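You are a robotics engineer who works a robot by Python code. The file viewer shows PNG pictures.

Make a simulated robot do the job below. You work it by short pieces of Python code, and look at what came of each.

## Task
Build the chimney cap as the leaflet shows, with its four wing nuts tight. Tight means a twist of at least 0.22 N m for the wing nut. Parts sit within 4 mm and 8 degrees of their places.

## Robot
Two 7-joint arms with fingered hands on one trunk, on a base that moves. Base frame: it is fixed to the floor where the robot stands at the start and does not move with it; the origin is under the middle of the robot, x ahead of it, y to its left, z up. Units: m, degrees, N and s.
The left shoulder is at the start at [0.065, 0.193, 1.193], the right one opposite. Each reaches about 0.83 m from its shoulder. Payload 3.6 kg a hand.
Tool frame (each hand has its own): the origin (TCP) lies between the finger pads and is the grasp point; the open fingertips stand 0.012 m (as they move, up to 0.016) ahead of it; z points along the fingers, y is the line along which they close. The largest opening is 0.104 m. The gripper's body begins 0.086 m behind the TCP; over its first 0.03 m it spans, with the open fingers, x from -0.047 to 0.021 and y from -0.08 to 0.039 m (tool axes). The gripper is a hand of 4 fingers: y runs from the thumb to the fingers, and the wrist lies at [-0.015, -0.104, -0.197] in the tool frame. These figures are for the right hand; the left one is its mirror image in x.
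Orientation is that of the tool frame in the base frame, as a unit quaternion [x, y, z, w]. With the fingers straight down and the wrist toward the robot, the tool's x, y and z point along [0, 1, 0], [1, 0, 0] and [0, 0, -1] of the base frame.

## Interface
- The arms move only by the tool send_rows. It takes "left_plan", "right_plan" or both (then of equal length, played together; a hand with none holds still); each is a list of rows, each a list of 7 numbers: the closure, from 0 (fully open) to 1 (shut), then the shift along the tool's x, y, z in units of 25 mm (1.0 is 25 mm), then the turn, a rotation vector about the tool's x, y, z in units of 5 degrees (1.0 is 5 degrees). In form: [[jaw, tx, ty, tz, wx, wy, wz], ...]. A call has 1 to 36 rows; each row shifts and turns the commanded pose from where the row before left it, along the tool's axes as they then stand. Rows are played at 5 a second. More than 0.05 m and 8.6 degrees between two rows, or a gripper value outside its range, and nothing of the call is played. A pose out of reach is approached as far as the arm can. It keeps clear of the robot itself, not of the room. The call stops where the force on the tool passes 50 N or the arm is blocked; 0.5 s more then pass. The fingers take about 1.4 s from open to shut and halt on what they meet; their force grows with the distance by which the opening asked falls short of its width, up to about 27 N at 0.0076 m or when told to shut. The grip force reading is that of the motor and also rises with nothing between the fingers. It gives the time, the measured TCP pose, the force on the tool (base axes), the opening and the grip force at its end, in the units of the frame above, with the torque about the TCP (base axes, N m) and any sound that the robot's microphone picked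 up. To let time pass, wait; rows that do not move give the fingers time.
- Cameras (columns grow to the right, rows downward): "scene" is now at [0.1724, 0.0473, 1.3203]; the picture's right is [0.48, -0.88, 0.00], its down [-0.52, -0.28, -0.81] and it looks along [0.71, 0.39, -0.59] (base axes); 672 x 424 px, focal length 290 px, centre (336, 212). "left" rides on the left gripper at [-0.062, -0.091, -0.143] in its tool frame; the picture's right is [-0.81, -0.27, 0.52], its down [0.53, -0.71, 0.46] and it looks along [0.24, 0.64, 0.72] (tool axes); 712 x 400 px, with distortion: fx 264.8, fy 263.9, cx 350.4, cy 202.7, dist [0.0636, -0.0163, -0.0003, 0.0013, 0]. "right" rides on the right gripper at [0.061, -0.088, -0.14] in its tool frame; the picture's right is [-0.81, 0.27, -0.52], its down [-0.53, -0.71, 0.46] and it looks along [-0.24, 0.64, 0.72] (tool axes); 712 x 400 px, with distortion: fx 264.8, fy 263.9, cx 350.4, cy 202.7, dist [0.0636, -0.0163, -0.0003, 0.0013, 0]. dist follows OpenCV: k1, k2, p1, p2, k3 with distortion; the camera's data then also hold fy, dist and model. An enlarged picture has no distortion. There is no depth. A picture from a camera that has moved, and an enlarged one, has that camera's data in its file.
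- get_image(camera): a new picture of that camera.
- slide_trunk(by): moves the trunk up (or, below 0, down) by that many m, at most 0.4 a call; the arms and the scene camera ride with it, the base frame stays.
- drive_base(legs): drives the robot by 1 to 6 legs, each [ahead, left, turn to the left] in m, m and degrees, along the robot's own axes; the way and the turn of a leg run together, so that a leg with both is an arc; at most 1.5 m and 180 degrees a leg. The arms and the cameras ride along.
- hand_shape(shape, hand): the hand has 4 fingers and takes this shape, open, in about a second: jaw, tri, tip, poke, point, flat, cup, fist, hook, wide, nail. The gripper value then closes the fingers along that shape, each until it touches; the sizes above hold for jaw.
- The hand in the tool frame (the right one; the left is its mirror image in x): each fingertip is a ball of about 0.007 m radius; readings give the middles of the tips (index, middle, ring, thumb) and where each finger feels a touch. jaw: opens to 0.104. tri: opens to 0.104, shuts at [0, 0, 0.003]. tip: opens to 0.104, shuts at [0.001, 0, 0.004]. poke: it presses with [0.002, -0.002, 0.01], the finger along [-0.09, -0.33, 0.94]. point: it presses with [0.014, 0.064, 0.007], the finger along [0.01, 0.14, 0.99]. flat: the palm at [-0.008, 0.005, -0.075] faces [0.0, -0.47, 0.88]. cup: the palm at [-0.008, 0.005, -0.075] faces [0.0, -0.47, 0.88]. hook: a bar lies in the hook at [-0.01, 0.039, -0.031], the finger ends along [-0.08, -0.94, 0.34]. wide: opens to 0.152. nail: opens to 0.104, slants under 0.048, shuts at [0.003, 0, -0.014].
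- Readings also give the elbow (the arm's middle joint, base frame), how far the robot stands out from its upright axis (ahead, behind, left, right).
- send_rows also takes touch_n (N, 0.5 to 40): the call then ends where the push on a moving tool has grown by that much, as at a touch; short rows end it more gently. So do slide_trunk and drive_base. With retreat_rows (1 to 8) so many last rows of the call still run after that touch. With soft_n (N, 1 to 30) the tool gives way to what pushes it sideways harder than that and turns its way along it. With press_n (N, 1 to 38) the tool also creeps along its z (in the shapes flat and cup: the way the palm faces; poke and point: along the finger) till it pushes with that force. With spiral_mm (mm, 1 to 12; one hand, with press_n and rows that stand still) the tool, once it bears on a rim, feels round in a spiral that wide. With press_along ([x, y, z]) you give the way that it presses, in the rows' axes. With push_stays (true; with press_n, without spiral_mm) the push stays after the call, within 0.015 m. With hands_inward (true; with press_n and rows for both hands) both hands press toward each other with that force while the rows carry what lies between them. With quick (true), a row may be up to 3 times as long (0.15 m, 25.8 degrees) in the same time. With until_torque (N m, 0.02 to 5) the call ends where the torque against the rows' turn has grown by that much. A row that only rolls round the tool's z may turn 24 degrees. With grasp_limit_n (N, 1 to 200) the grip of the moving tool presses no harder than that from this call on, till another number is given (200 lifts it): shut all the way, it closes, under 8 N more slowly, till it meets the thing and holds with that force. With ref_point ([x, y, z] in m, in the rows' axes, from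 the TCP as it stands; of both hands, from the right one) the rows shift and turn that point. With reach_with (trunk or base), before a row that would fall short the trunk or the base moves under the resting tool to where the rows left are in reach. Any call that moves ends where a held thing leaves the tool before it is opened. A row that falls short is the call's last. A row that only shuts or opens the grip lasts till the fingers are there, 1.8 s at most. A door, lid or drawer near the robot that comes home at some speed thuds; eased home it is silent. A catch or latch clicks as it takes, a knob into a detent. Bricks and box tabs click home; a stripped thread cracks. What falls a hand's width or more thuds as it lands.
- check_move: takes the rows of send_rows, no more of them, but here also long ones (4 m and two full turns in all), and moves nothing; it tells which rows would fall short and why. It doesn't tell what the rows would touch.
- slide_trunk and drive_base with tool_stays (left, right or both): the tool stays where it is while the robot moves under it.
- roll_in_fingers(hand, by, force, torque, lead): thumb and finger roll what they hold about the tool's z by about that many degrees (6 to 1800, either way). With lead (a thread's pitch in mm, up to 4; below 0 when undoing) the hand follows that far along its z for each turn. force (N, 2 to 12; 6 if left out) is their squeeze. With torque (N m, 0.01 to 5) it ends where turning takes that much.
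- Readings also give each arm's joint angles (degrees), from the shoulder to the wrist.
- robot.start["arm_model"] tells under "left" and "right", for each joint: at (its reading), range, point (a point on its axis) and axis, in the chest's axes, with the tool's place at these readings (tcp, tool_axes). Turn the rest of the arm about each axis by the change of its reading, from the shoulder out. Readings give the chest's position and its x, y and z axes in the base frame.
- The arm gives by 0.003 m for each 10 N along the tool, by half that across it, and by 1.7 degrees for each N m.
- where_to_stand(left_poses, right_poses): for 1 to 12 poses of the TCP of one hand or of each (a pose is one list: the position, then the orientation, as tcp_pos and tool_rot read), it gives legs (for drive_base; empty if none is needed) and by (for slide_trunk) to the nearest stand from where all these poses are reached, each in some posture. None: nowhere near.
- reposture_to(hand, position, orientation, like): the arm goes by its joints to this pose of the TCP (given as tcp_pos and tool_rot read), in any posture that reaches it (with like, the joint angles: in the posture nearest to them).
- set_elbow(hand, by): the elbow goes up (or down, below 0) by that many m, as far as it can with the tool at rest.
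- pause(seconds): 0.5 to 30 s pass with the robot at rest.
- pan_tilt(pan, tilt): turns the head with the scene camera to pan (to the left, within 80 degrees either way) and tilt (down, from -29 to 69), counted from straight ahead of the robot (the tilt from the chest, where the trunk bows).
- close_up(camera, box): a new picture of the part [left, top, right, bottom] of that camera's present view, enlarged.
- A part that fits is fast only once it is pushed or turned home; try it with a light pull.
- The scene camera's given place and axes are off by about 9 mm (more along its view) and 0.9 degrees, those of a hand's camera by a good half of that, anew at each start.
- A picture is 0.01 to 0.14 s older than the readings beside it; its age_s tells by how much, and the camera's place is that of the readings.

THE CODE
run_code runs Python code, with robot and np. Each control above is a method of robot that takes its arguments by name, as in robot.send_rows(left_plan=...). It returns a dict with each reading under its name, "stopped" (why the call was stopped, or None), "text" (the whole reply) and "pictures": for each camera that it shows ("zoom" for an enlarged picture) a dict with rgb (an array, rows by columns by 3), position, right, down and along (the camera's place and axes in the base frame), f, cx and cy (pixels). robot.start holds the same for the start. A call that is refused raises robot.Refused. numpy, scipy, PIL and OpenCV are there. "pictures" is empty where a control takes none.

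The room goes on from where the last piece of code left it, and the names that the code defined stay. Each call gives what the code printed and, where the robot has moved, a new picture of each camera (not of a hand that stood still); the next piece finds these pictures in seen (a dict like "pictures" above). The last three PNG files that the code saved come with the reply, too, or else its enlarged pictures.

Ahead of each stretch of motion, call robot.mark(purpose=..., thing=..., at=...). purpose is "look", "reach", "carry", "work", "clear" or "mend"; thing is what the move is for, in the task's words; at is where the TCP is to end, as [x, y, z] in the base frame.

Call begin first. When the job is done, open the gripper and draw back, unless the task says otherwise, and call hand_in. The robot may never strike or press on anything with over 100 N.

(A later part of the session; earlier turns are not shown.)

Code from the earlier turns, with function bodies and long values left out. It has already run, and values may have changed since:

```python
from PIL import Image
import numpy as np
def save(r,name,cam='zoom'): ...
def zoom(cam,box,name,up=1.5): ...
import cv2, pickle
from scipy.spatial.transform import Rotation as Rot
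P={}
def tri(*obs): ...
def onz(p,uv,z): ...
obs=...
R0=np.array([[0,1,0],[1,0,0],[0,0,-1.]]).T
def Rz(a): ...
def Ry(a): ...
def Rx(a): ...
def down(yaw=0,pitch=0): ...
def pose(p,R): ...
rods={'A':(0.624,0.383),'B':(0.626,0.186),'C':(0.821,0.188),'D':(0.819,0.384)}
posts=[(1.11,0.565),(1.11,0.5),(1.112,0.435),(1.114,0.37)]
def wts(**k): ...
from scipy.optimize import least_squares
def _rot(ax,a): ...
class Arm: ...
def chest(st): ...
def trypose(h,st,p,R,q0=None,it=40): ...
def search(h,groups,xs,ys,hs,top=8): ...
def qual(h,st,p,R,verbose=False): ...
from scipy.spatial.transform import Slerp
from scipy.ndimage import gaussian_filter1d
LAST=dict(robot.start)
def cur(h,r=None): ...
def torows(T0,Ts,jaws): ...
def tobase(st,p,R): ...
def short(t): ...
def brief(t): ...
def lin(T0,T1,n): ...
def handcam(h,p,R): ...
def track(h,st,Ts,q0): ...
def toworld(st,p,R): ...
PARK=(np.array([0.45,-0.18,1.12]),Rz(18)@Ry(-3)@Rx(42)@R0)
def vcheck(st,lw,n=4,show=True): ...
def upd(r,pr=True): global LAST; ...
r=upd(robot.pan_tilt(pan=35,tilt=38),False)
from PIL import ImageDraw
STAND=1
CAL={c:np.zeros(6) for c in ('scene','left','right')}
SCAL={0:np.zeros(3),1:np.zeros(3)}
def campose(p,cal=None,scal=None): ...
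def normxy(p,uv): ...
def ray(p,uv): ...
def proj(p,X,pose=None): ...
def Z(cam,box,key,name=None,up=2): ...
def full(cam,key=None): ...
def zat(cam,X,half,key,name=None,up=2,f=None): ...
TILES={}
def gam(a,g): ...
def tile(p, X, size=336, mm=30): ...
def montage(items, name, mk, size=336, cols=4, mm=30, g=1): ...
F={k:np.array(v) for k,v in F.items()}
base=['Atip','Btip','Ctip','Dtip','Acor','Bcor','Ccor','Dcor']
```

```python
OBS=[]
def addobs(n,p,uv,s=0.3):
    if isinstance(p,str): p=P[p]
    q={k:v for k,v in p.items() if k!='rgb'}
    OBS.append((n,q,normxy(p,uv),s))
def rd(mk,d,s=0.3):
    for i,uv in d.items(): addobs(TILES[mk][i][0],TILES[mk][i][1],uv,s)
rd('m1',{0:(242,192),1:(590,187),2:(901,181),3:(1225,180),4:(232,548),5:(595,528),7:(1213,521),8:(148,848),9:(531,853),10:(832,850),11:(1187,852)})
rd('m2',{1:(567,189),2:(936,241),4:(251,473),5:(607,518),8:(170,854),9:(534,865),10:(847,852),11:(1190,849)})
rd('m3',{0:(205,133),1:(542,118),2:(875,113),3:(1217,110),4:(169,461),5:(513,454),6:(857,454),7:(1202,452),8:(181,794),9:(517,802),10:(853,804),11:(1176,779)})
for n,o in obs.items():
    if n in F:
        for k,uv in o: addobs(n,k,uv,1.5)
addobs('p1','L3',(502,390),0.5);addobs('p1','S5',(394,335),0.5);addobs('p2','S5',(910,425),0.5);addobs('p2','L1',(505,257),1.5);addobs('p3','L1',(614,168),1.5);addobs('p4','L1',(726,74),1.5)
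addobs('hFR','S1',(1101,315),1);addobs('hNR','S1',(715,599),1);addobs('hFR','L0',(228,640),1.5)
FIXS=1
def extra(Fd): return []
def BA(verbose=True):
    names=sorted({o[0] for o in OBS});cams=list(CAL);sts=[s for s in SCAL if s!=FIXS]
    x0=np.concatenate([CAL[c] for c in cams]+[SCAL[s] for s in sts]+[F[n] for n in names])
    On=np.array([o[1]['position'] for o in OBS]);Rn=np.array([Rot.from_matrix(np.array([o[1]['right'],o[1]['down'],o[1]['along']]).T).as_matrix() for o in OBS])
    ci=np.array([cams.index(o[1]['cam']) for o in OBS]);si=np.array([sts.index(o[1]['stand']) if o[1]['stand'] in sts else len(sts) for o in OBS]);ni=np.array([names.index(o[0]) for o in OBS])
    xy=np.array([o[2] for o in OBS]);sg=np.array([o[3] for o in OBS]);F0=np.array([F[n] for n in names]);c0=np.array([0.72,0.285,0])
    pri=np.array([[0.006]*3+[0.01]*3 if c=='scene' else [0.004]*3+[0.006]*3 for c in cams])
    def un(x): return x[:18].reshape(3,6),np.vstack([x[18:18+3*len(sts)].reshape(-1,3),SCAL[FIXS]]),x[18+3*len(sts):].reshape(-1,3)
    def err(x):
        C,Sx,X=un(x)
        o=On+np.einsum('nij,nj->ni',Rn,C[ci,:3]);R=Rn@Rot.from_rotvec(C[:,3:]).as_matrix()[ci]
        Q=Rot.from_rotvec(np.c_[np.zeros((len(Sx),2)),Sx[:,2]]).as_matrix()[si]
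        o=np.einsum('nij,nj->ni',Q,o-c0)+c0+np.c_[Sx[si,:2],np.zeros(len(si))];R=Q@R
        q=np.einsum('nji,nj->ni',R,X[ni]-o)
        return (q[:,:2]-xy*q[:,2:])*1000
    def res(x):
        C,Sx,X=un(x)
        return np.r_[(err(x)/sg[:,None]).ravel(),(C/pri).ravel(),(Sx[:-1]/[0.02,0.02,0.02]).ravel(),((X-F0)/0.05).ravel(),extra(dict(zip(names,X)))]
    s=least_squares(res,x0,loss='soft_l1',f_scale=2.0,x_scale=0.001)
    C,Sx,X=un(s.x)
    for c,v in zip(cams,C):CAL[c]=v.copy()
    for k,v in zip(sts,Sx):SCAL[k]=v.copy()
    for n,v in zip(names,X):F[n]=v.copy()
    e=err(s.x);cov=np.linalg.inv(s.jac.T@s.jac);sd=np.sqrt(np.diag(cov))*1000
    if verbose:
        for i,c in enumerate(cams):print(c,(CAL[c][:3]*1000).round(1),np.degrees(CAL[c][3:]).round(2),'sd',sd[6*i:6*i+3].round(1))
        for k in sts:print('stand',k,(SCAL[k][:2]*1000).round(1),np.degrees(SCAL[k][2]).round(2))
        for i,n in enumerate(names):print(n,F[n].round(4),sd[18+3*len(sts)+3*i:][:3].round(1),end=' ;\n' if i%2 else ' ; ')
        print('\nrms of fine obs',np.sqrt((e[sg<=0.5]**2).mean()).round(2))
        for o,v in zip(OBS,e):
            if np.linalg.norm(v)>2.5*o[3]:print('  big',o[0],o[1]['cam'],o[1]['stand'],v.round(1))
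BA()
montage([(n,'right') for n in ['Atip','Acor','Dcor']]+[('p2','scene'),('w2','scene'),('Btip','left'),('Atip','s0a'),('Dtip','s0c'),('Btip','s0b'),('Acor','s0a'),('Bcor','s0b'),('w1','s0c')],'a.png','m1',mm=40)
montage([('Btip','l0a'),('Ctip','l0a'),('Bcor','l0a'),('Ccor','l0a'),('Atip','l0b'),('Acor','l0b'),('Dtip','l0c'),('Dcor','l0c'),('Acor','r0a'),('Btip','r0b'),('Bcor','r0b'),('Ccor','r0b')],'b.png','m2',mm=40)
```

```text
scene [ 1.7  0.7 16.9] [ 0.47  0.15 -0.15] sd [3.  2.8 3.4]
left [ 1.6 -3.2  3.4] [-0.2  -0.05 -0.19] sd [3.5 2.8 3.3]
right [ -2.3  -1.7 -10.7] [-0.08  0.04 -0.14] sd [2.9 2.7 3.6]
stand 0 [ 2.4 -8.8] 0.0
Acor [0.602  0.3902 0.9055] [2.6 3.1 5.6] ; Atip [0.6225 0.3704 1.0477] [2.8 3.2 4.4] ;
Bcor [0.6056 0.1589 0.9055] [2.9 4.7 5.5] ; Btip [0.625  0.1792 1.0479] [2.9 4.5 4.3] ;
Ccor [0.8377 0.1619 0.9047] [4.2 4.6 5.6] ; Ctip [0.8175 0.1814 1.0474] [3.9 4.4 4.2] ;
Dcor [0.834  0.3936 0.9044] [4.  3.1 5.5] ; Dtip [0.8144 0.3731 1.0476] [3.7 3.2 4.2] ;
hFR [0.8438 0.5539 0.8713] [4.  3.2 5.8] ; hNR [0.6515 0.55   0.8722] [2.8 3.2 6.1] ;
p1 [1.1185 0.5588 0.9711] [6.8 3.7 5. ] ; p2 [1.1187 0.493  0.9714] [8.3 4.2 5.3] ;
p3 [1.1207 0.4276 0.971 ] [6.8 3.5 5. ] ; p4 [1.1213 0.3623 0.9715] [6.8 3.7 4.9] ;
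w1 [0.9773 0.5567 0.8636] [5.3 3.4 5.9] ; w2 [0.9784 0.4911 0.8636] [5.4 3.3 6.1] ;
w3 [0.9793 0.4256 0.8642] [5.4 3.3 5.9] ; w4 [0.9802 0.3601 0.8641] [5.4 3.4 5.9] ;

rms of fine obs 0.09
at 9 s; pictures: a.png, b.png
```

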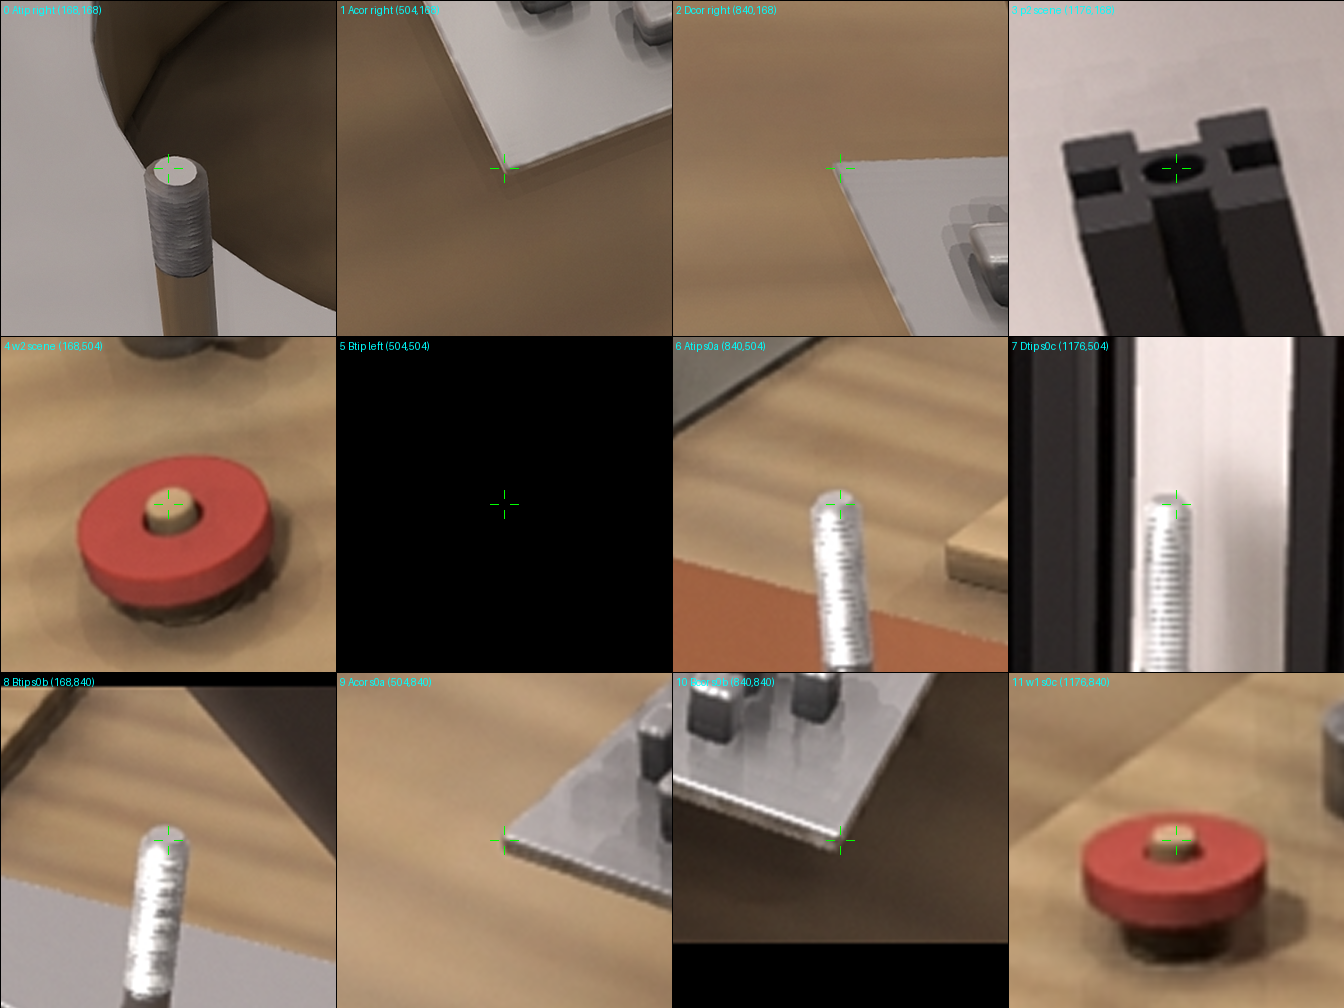

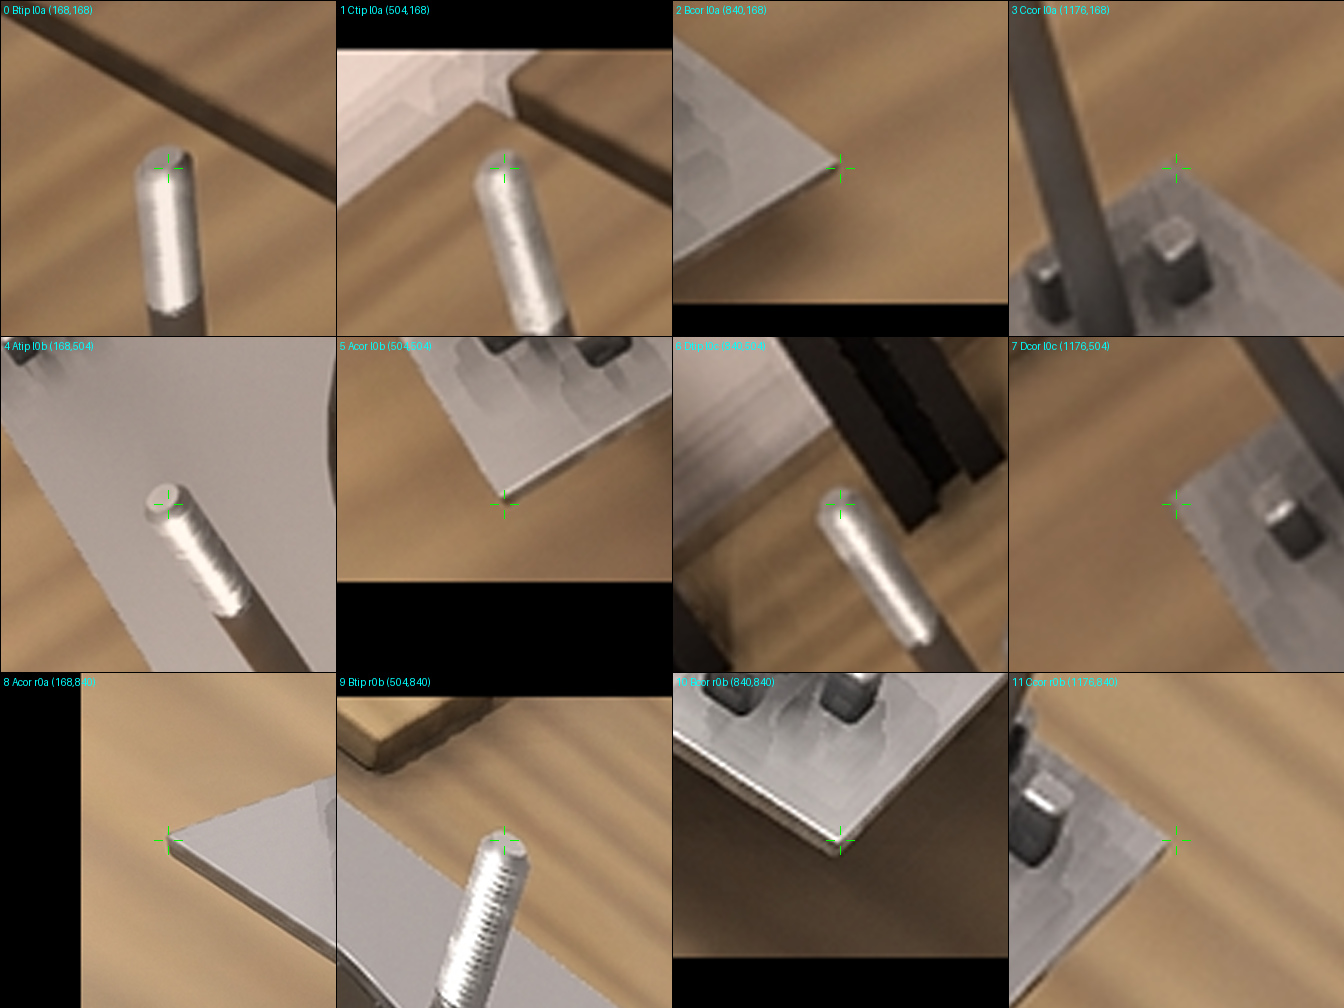

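```python
rd('m1',{0:(175,171),1:(507,168),2:(832,163),3:(1173,168),4:(169,501),6:(833,499),7:(1167,499),8:(165,834),9:(502,839),10:(834,839),11:(1173,834)})
rd('m2',{0:(163,160),1:(499,161),2:(841,160),3:(1175,166),4:(164,497),5:(503,496),6:(837,499),7:(1171,496),8:(166,835),9:(508,844),10:(836,842),11:(1170,837)},0.4)
def extra(Fd):
    r=[]
    if 'Atip' in Fd:
        T=np.array([Fd[k+'tip'] for k in 'ABCD']);C=np.array([Fd[k+'cor'] for k in 'ABCD'])
        r+=list((T[:,2]-T[:,2].mean())/0.0003)+list((C[:,2]-C[:,2].mean())/0.0003)+list((T.mean(0)-C.mean(0))[:2]/0.0003)
        for A in (T,C):
            c=A[:,:2].mean(0);v=A[:,:2]-c
            for i in range(4): r+=list((np.array([-v[i-1,1],v[i-1,0]])-v[i])/0.0003)
    return np.array(r)
BA()
def plan(T0,wps,acc=0.3,blend=0.6):
    # wps: (pos,R[,speed fraction[,jaw]]); returns poses and path parameter per row
    pts=[T0]+[(np.array(w[0],float),w[1]) for w in wps];L=[]
    for a,b,w in zip(pts[:-1],pts[1:],wps):
        d=np.linalg.norm(b[0]-a[0])/0.046;an=np.degrees(Rot.from_matrix(a[1].T@b[1]).magnitude())/7.8
        L.append(max(d,an,1e-3)/(w[2] if len(w)>2 and w[2] else 1))
    cs=np.r_[0,np.cumsum(L)];N=600;pad=4
    s=np.linspace(-pad,cs[-1]+pad,N);sc=np.clip(s,0,cs[-1])
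    Pp=np.array([np.interp(sc,cs,[q[0][i] for q in pts]) for i in range(3)]).T
    Q=Slerp(cs,Rot.from_matrix([q[1] for q in pts]))(sc).as_quat()
    for i in range(1,N):
        if Q[i]@Q[i-1]<0:Q[i]*=-1
    sg=blend/(s[1]-s[0]);Pp=gaussian_filter1d(Pp,sg,axis=0,mode='nearest');Q=gaussian_filter1d(Q,sg,axis=0,mode='nearest')
    e=1.6*blend;n=int(np.ceil(cs[-1]+2*e));ss=np.linspace(-e,cs[-1]+e,n+1)[1:]
    Ts=[(np.array([np.interp(u,s,Pp[:,i]) for i in range(3)]),Rot.from_quat([np.interp(u,s,Q[:,i]) for i in range(4)]).as_matrix()) for u in ss]
    Ts[-1]=pts[-1]
    return Ts,np.interp(ss,cs,np.arange(len(cs)))
JAW={'left':0.0,'right':0.0};CMD={}
def mkrows(h,wps,blend=0.6,T0=None):
    T0=T0 or cur(h);Ts,u=plan(T0,wps,blend=blend)
    js=[JAW[h]]
    for w in wps: js.append(w[3] if len(w)>3 and w[3] is not None else js[-1])
    jw=np.interp(u,np.arange(len(js)),js);jw[-1]=js[-1]
    return torows(T0,Ts,jw),Ts
def show(r,hs):
    for h in hs:
        p,R=cur(h);s=f"{h}: p {p} w {r[h+'_width']} grip {r[h+'_finger_force']} F {r[h+'_ft_force']} tq {r[h+'_torque']} q {r[h+'_joint angles']}"
        if h in CMD: s+=f" | err mm {((p-CMD[h][0])*1000).round(1)} deg {np.degrees(Rot.from_matrix(R@CMD[h][1].T).as_rotvec()).round(2)}"
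        print(s)
    known=('clock','left_tcp','right_tcp','left_tool','right_tool','left_ft_force:','right_ft_force:','left_torque','right_torque','left_width','right_width','left_finger_force','right_finger_force','left_shape','right_shape','left_fingertips','right_fingertips','left_joint','right_joint','left_elbow','right_elbow','trunk','robot x','stands','chest','head')
    ex=[l for l in r['text'].split('\n') if not l.startswith(known)]
    print('t',r.get('clock'),'stopped:',r['stopped'],ex)
def go(left=None,right=None,blend=0.6,check=True,hold=0,dry=False,**kw):
    pl={}
    for h,w in (('left',left),('right',right)):
        if w is not None: pl[h]=mkrows(h,w,blend)[0]
    n=max(len(v) for v in pl.values())+hold
    for h in pl: pl[h]+=[[pl[h][-1][0],0,0,0,0,0,0] for _ in range(n-len(pl[h]))]
    args={h+'_plan':v for h,v in pl.items()}
    assert n<=36,n
    if check or dry:
        t=robot.check_move(**args)['text']
        if dry or 'short' in t: print(n,'rows; NOT MOVED:',brief(t));return None
    r=upd(robot.send_rows(**args,**kw),False)
    for h,w in (('left',left),('right',right)):
        if w is not None: CMD[h]=(np.array(w[-1][0],float),w[-1][1]);JAW[h]=pl[h][-1][0]
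    show(r,pl);return r
def stand(): return tuple(LAST['robot x, y, heading'])
pk=toworld(stand(),*PARK)
hov=np.array([F['p1'][0]-0.03,F['p1'][1],1.03])
robot.mark(purpose='reach',thing='first post',at=hov.tolist())
r=go(left=[(hov,down(0),0.8,0.55)],right=[(pk[0],pk[1],0.8)])
print(r['text'])
```

```text
scene [ 4.9 -3.3 21.8] [ 0.41  0.07 -0.26] sd [2.6 2.9 2.7]
left [ 4.8 -7.2  5.4] [-0.25 -0.1  -0.28] sd [4.  2.7 3.4]
right [-2.7 -7.  -8.7] [-0.11  0.21 -0.29] sd [2.5 2.3 3.4]
stand 0 [ 5.  -8.1] 0.06
Acor [0.6041 0.3865 0.9116] [2.5 2.8 5.2] ; Atip [0.624  0.3673 1.0521] [2.7 2.9 4.2] ;
Bcor [0.608  0.1589 0.9118] [2.8 4.2 5.2] ; Btip [0.6274 0.179  1.0521] [2.9 4.1 4.2] ;
Ccor [0.8358 0.1629 0.9114] [4.6 4.4 5.2] ; Ctip [0.8158 0.1823 1.0519] [4.4 4.2 4.2] ;
Dcor [0.8317 0.3906 0.9115] [4.4 3.1 5.2] ; Dtip [0.8124 0.3707 1.052 ] [4.2 3.1 4.2] ;
hFR [0.8412 0.5481 0.878 ] [4.4 3.  5.5] ; hNR [0.6527 0.5441 0.878 ] [3.  2.7 5.7] ;
p1 [1.1114 0.5536 0.9759] [7.  3.7 4.8] ; p2 [1.1128 0.4893 0.9758] [7.1 3.6 4.8] ;
p3 [1.1136 0.4247 0.976 ] [7.  3.6 4.8] ; p4 [1.1143 0.3604 0.9766] [7.  3.8 4.8] ;
w1 [0.9722 0.5512 0.8707] [5.6 3.3 5.5] ; w2 [0.9734 0.4867 0.8709] [5.7 3.2 5.6] ;
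w3 [0.9746 0.4223 0.8711] [5.7 3.3 5.6] ; w4 [0.9757 0.3578 0.8709] [5.7 3.5 5.6] ;

rms of fine obs 0.16
left: p [1.0797 0.5538 1.0313] w 0.0426 grip 0.0 F [0.3, 0.1, -0.4] tq [0.0, 0.01, -0.01] q [50.6, 72.1, 1.7, 82.4, 42.3, -87.2, 42.6] | err mm [-1.7  0.2  1.3] deg [-0.24  0.24 -0.16]
right: p [0.3909 0.1104 1.1193] w 0.1038 grip 0.1 F [1.2, -0.7, 0.2] tq [0.0, 0.04, 0.0] q [97.1, 80.6, -58.9, 116.9, -63.3, 51.2, -154.6] | err mm [-1.5 -2.1 -0.7] deg [-0.16 -0.18 -0.04]
t 11.7 stopped: None ["left joints allow a turn about the tool's z of: [80.0, -80.0]", "right joints allow a turn about the tool's z of: [330.0, -10.0]"]
clock: 11.7
left_tcp_pos: [1.0797, 0.5538, 1.0313]
left_tool_rot: [0.708, 0.706, -0.003, 0.0]
left_ft_force: [0.3, 0.1, -0.4]
left_torque: [0.0, 0.01, -0.01]
left_width: 0.0426
left_finger_force: 0.0
left_shape: jaw
left_fingertips: [[-0.0059, 0.0261, 0.0029], [0.0108, 0.0288, 0.004], [0.0273, 0.0311, -0.0005], [-0.0012, -0.0256, 0.0019]]
left_joint angles: [50.6, 72.1, 1.7, 82.4, 42.3, -87.2, 42.6]
left_elbow: [0.7792, 0.7507, 1.1222]
right_tcp_pos: [0.3909, 0.1104, 1.1193]
right_tool_rot: [0.836, 0.415, 0.334, -0.132]
right_ft_force: [1.2, -0.7, 0.2]
right_torque: [0.0, 0.04, 0.0]
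right_width: 0.1038
right_finger_force: 0.1
right_shape: jaw
right_fingertips: [[0.0061, 0.0575, 0.0032], [-0.0112, 0.059, 0.0041], [-0.0283, 0.059, 0.0002], [0.0003, -0.0589, 0.0022]]
right_joint angles: [97.1, 80.6, -58.9, 116.9, -63.3, 51.2, -154.6]
right_elbow: [-0.0383, 0.1947, 1.1842]
left joints allow a turn about the tool's z of: [80.0, -80.0]
right joints allow a turn about the tool's z of: [330.0, -10.0]
trunk travel left (down, up): [-0.425, 0.111]
robot x, y, heading: [0.2932, 0.5869, -56.4]
stands out: [0.532, 0.26, 0.705, 0.565]
chest position: [0.3227, 0.5483, 1.2044]
chest axes: [[0.5, -0.7489, -0.4349], [0.8317, 0.5552, 0.0], [0.2414, -0.3617, 0.9005]]
head pan, tilt: [35.1, 37.9]
at 12 s; pictures: scene, right, left
```

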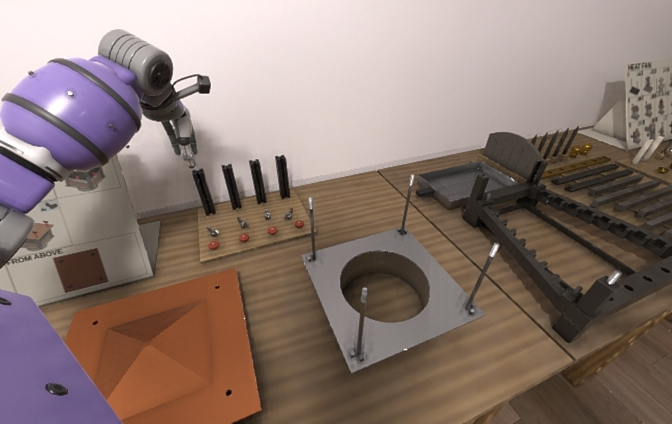

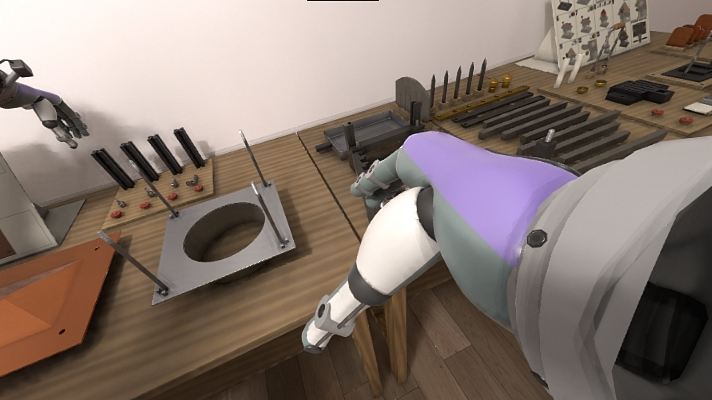

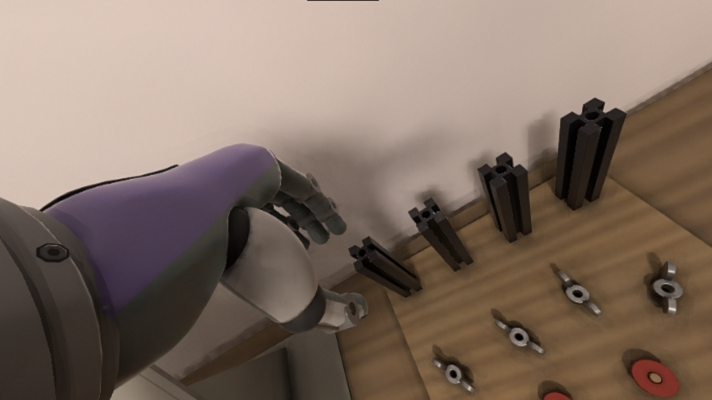

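```python
montage([(n,'left') for n in ['p1','p2','p3','p4','w4']]+[(n,'scene') for n in ['Atip','Btip','Ctip','Dtip','p1','p4','Acor']],'a.png','m1',mm=40,g=0.7)
montage([(n,'right') for n in base+['p1','p4','w1','hNR']],'b.png','m2',mm=40,g=0.8)
Z('left',[250,130,450,340],'t','c.png');
```

```text
at 12 s; pictures: a.png, b.png, c.png
```

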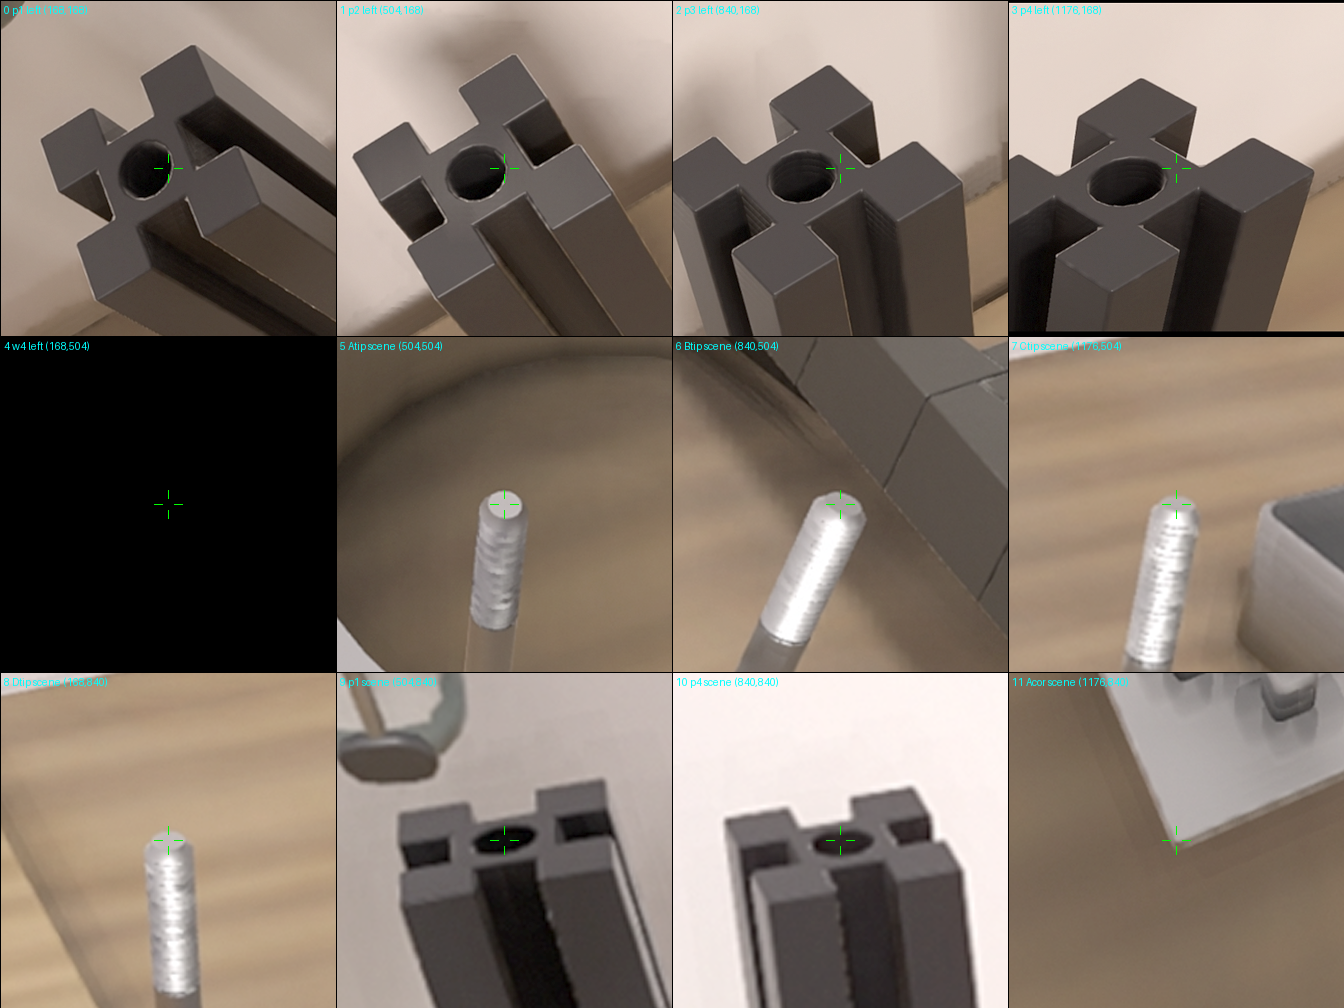

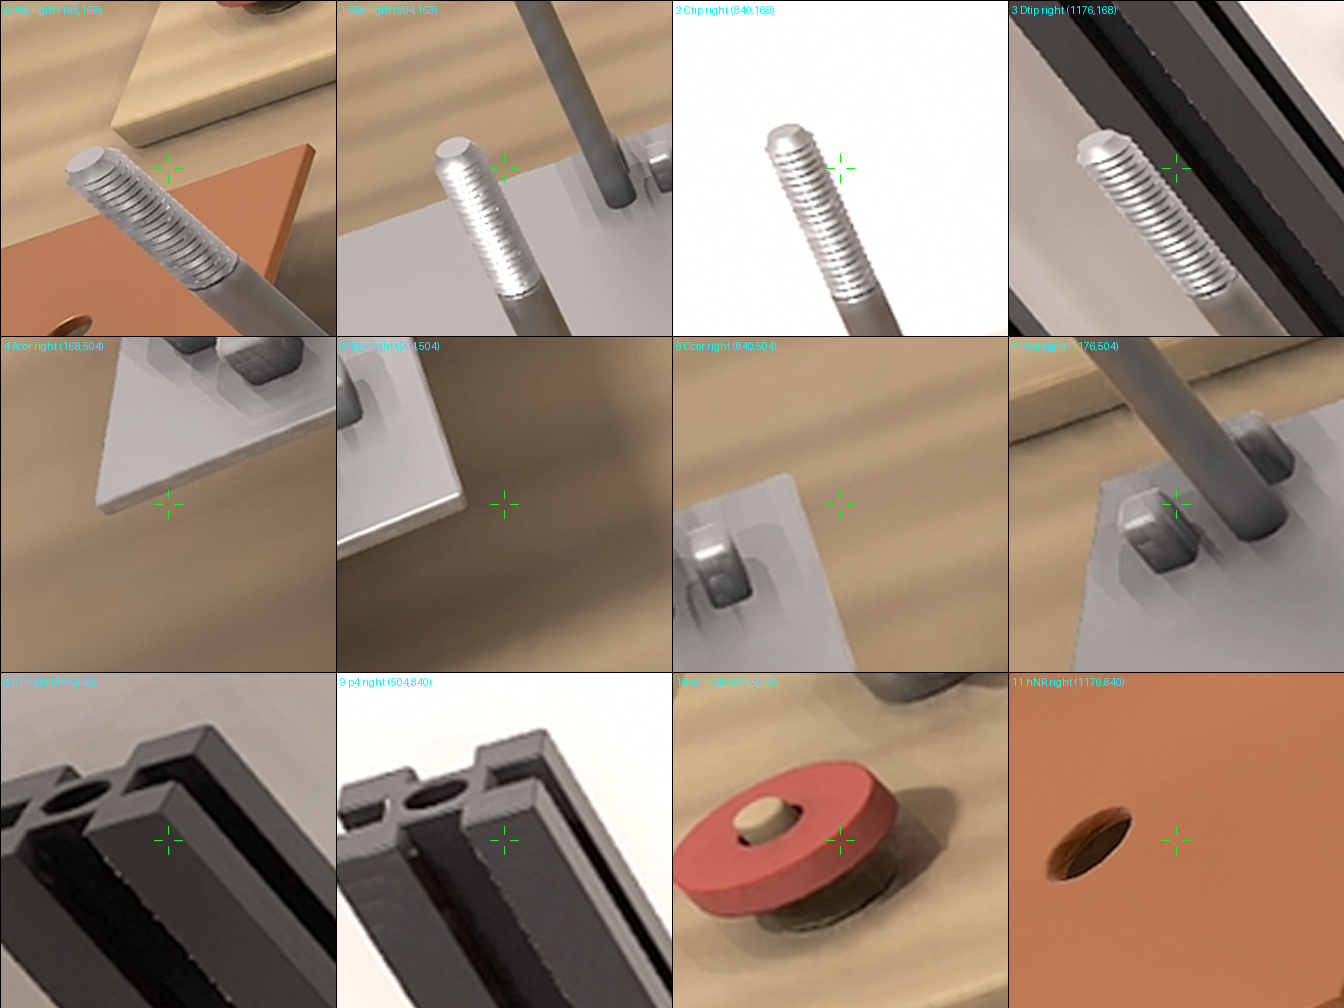

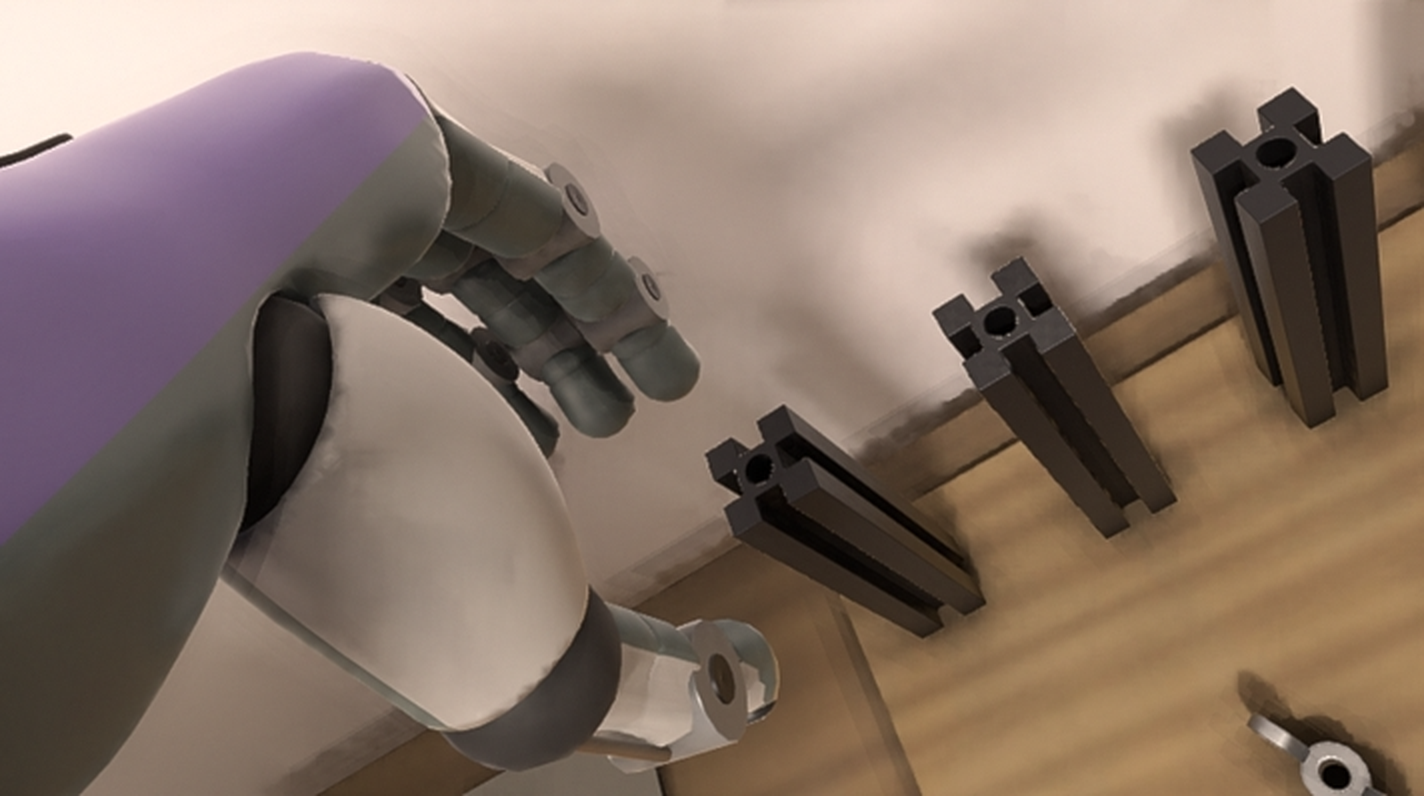

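```python
rd('m1',{0:(146,170),1:(476,173),2:(802,176),3:(1127,182),5:(505,504),6:(841,503),7:(1177,504),8:(168,840),9:(504,839),10:(843,843),11:(1179,847)})
rd('m2',{0:(85,160),1:(453,148),2:(787,132),3:(1099,142),4:(96,505),5:(463,492),6:(789,473),7:(1101,485),8:(76,797),9:(434,794),10:(760,811),11:(1089,844)})
BA()
```

```text
scene [ 2.6 -3.3 10.3] [ 0.48  0.42 -0.03] sd [1.  0.9 0.5]
left [ 4.2 -8.  -3.9] [-0.02  0.01 -0.03] sd [0.7 1.  0.5]
right [  0.1  -2.3 -16.7] [-0.09  0.6  -0.06] sd [1.1 1.1 0.5]
stand 0 [ 1.1 -1.6] 0.03
Acor [0.5971 0.3896 0.9162] [0.5 0.8 0.6] ; Atip [0.617  0.3706 1.0577] [0.5 0.8 0.7] ;
Bcor [0.5998 0.1604 0.9163] [0.8 1.  0.6] ; Btip [0.6193 0.1808 1.0576] [0.8 0.9 0.7] ;
Ccor [0.8294 0.163  0.9164] [0.9 0.7 0.6] ; Ctip [0.8093 0.1827 1.0575] [0.9 0.7 0.7] ;
Dcor [0.8264 0.3924 0.9161] [0.6 0.5 0.7] ; Dtip [0.807  0.3727 1.0576] [0.6 0.6 0.7] ;
hFR [0.8373 0.5509 0.8825] [0.5 0.5 0.9] ; hNR [0.6472 0.5482 0.8823] [0.6 0.7 0.9] ;
p1 [1.1089 0.5545 0.9816] [0.8 0.5 0.8] ; p2 [1.1103 0.4897 0.9813] [0.9 0.5 0.9] ;
p3 [1.1112 0.4248 0.9811] [1.  0.5 0.9] ; p4 [1.1117 0.36   0.9815] [0.9 0.5 0.8] ;
w1 [0.9692 0.553  0.8753] [0.7 0.4 0.8] ; w2 [0.9701 0.4881 0.8755] [0.8 0.4 1. ] ;
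w3 [0.9708 0.4233 0.8755] [0.8 0.5 1. ] ; w4 [0.9716 0.3584 0.8754] [0.9 0.5 0.9] ;

rms of fine obs 0.37
  big Btip right 1 [0.8 0.5]
  big Bcor right 1 [-0.   1.2]
  big Acor right 1 [-0.7  1.1]
  big Dcor right 1 [-1.2 -0.2]
  big Bcor scene 0 [ 0.9 -0.1]
  big Acor right 0 [-1.  -0.3]
  big Acor scene 1 [-0.  -0.8]
  big Atip right 1 [ 0.4 -0.9]
  big Acor right 1 [ 0.6 -0.6]
at 12 s; pictures: none, as the robot has not moved
```

```python
def toolpts(h,pts,T=None):
    p,R=T or cur(h);return np.array(pts)@R.T+p
def w2(X,st=None):
    # robot-reported frame -> landmark frame
    s=SCAL[STAND if st is None else st];c0=np.array([0.72,0.285,0]);return (np.array(X)-c0)@_rot((0,0,1),s[2]).T+c0+np.array([s[0],s[1],0])
def overlay(key,name,circles=(),segs=(),g=1,pts=()):
    p=P[key] if isinstance(key,str) else key;up=p.get('up',1)
    im=Image.fromarray(gam(p['rgb'],g)).resize((int(p['rgb'].shape[1]*up),int(p['rgb'].shape[0]*up)),Image.LANCZOS);d=ImageDraw.Draw(im);o,R=campose(p)
    for X,rad in circles:
        v=X-o;v/=np.linalg.norm(v);a=np.cross(v,[0.3,0.5,0.8]);a/=np.linalg.norm(a);b=np.cross(v,a);t=np.linspace(0,2*np.pi,40)[:,None]
        d.line([tuple(u) for u in proj(p,X+rad*(np.cos(t)*a+np.sin(t)*b))],fill=(0,255,0))
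    for sgm in segs:
        d.line([tuple(u) for u in proj(p,np.array(sgm))],fill=(0,255,255))
    for X in pts:
        u=proj(p,X);d.line([u[0]-5,u[1],u[0]+5,u[1]],fill=(255,0,255));d.line([u[0],u[1]-5,u[0],u[1]+5],fill=(255,0,255))
    if name: im.save(name)
    return im
def tips(h): return w2(toolpts(h,LAST[h+'_fingertips']))
Z('left',[290,190,400,330],'f1');overlay('f1','a.png',[(x,0.007) for x in tips('left')])
Z('right',[280,165,400,365],'f2');overlay('f2','b.png',[(x,0.007) for x in tips('right')])
zat('right',tips('left')[0],45,'f3');overlay('f3','c.png',[(x,0.007) for x in tips('left')]);
```

```text
at 12 s; pictures: a.png, b.png, c.png
```

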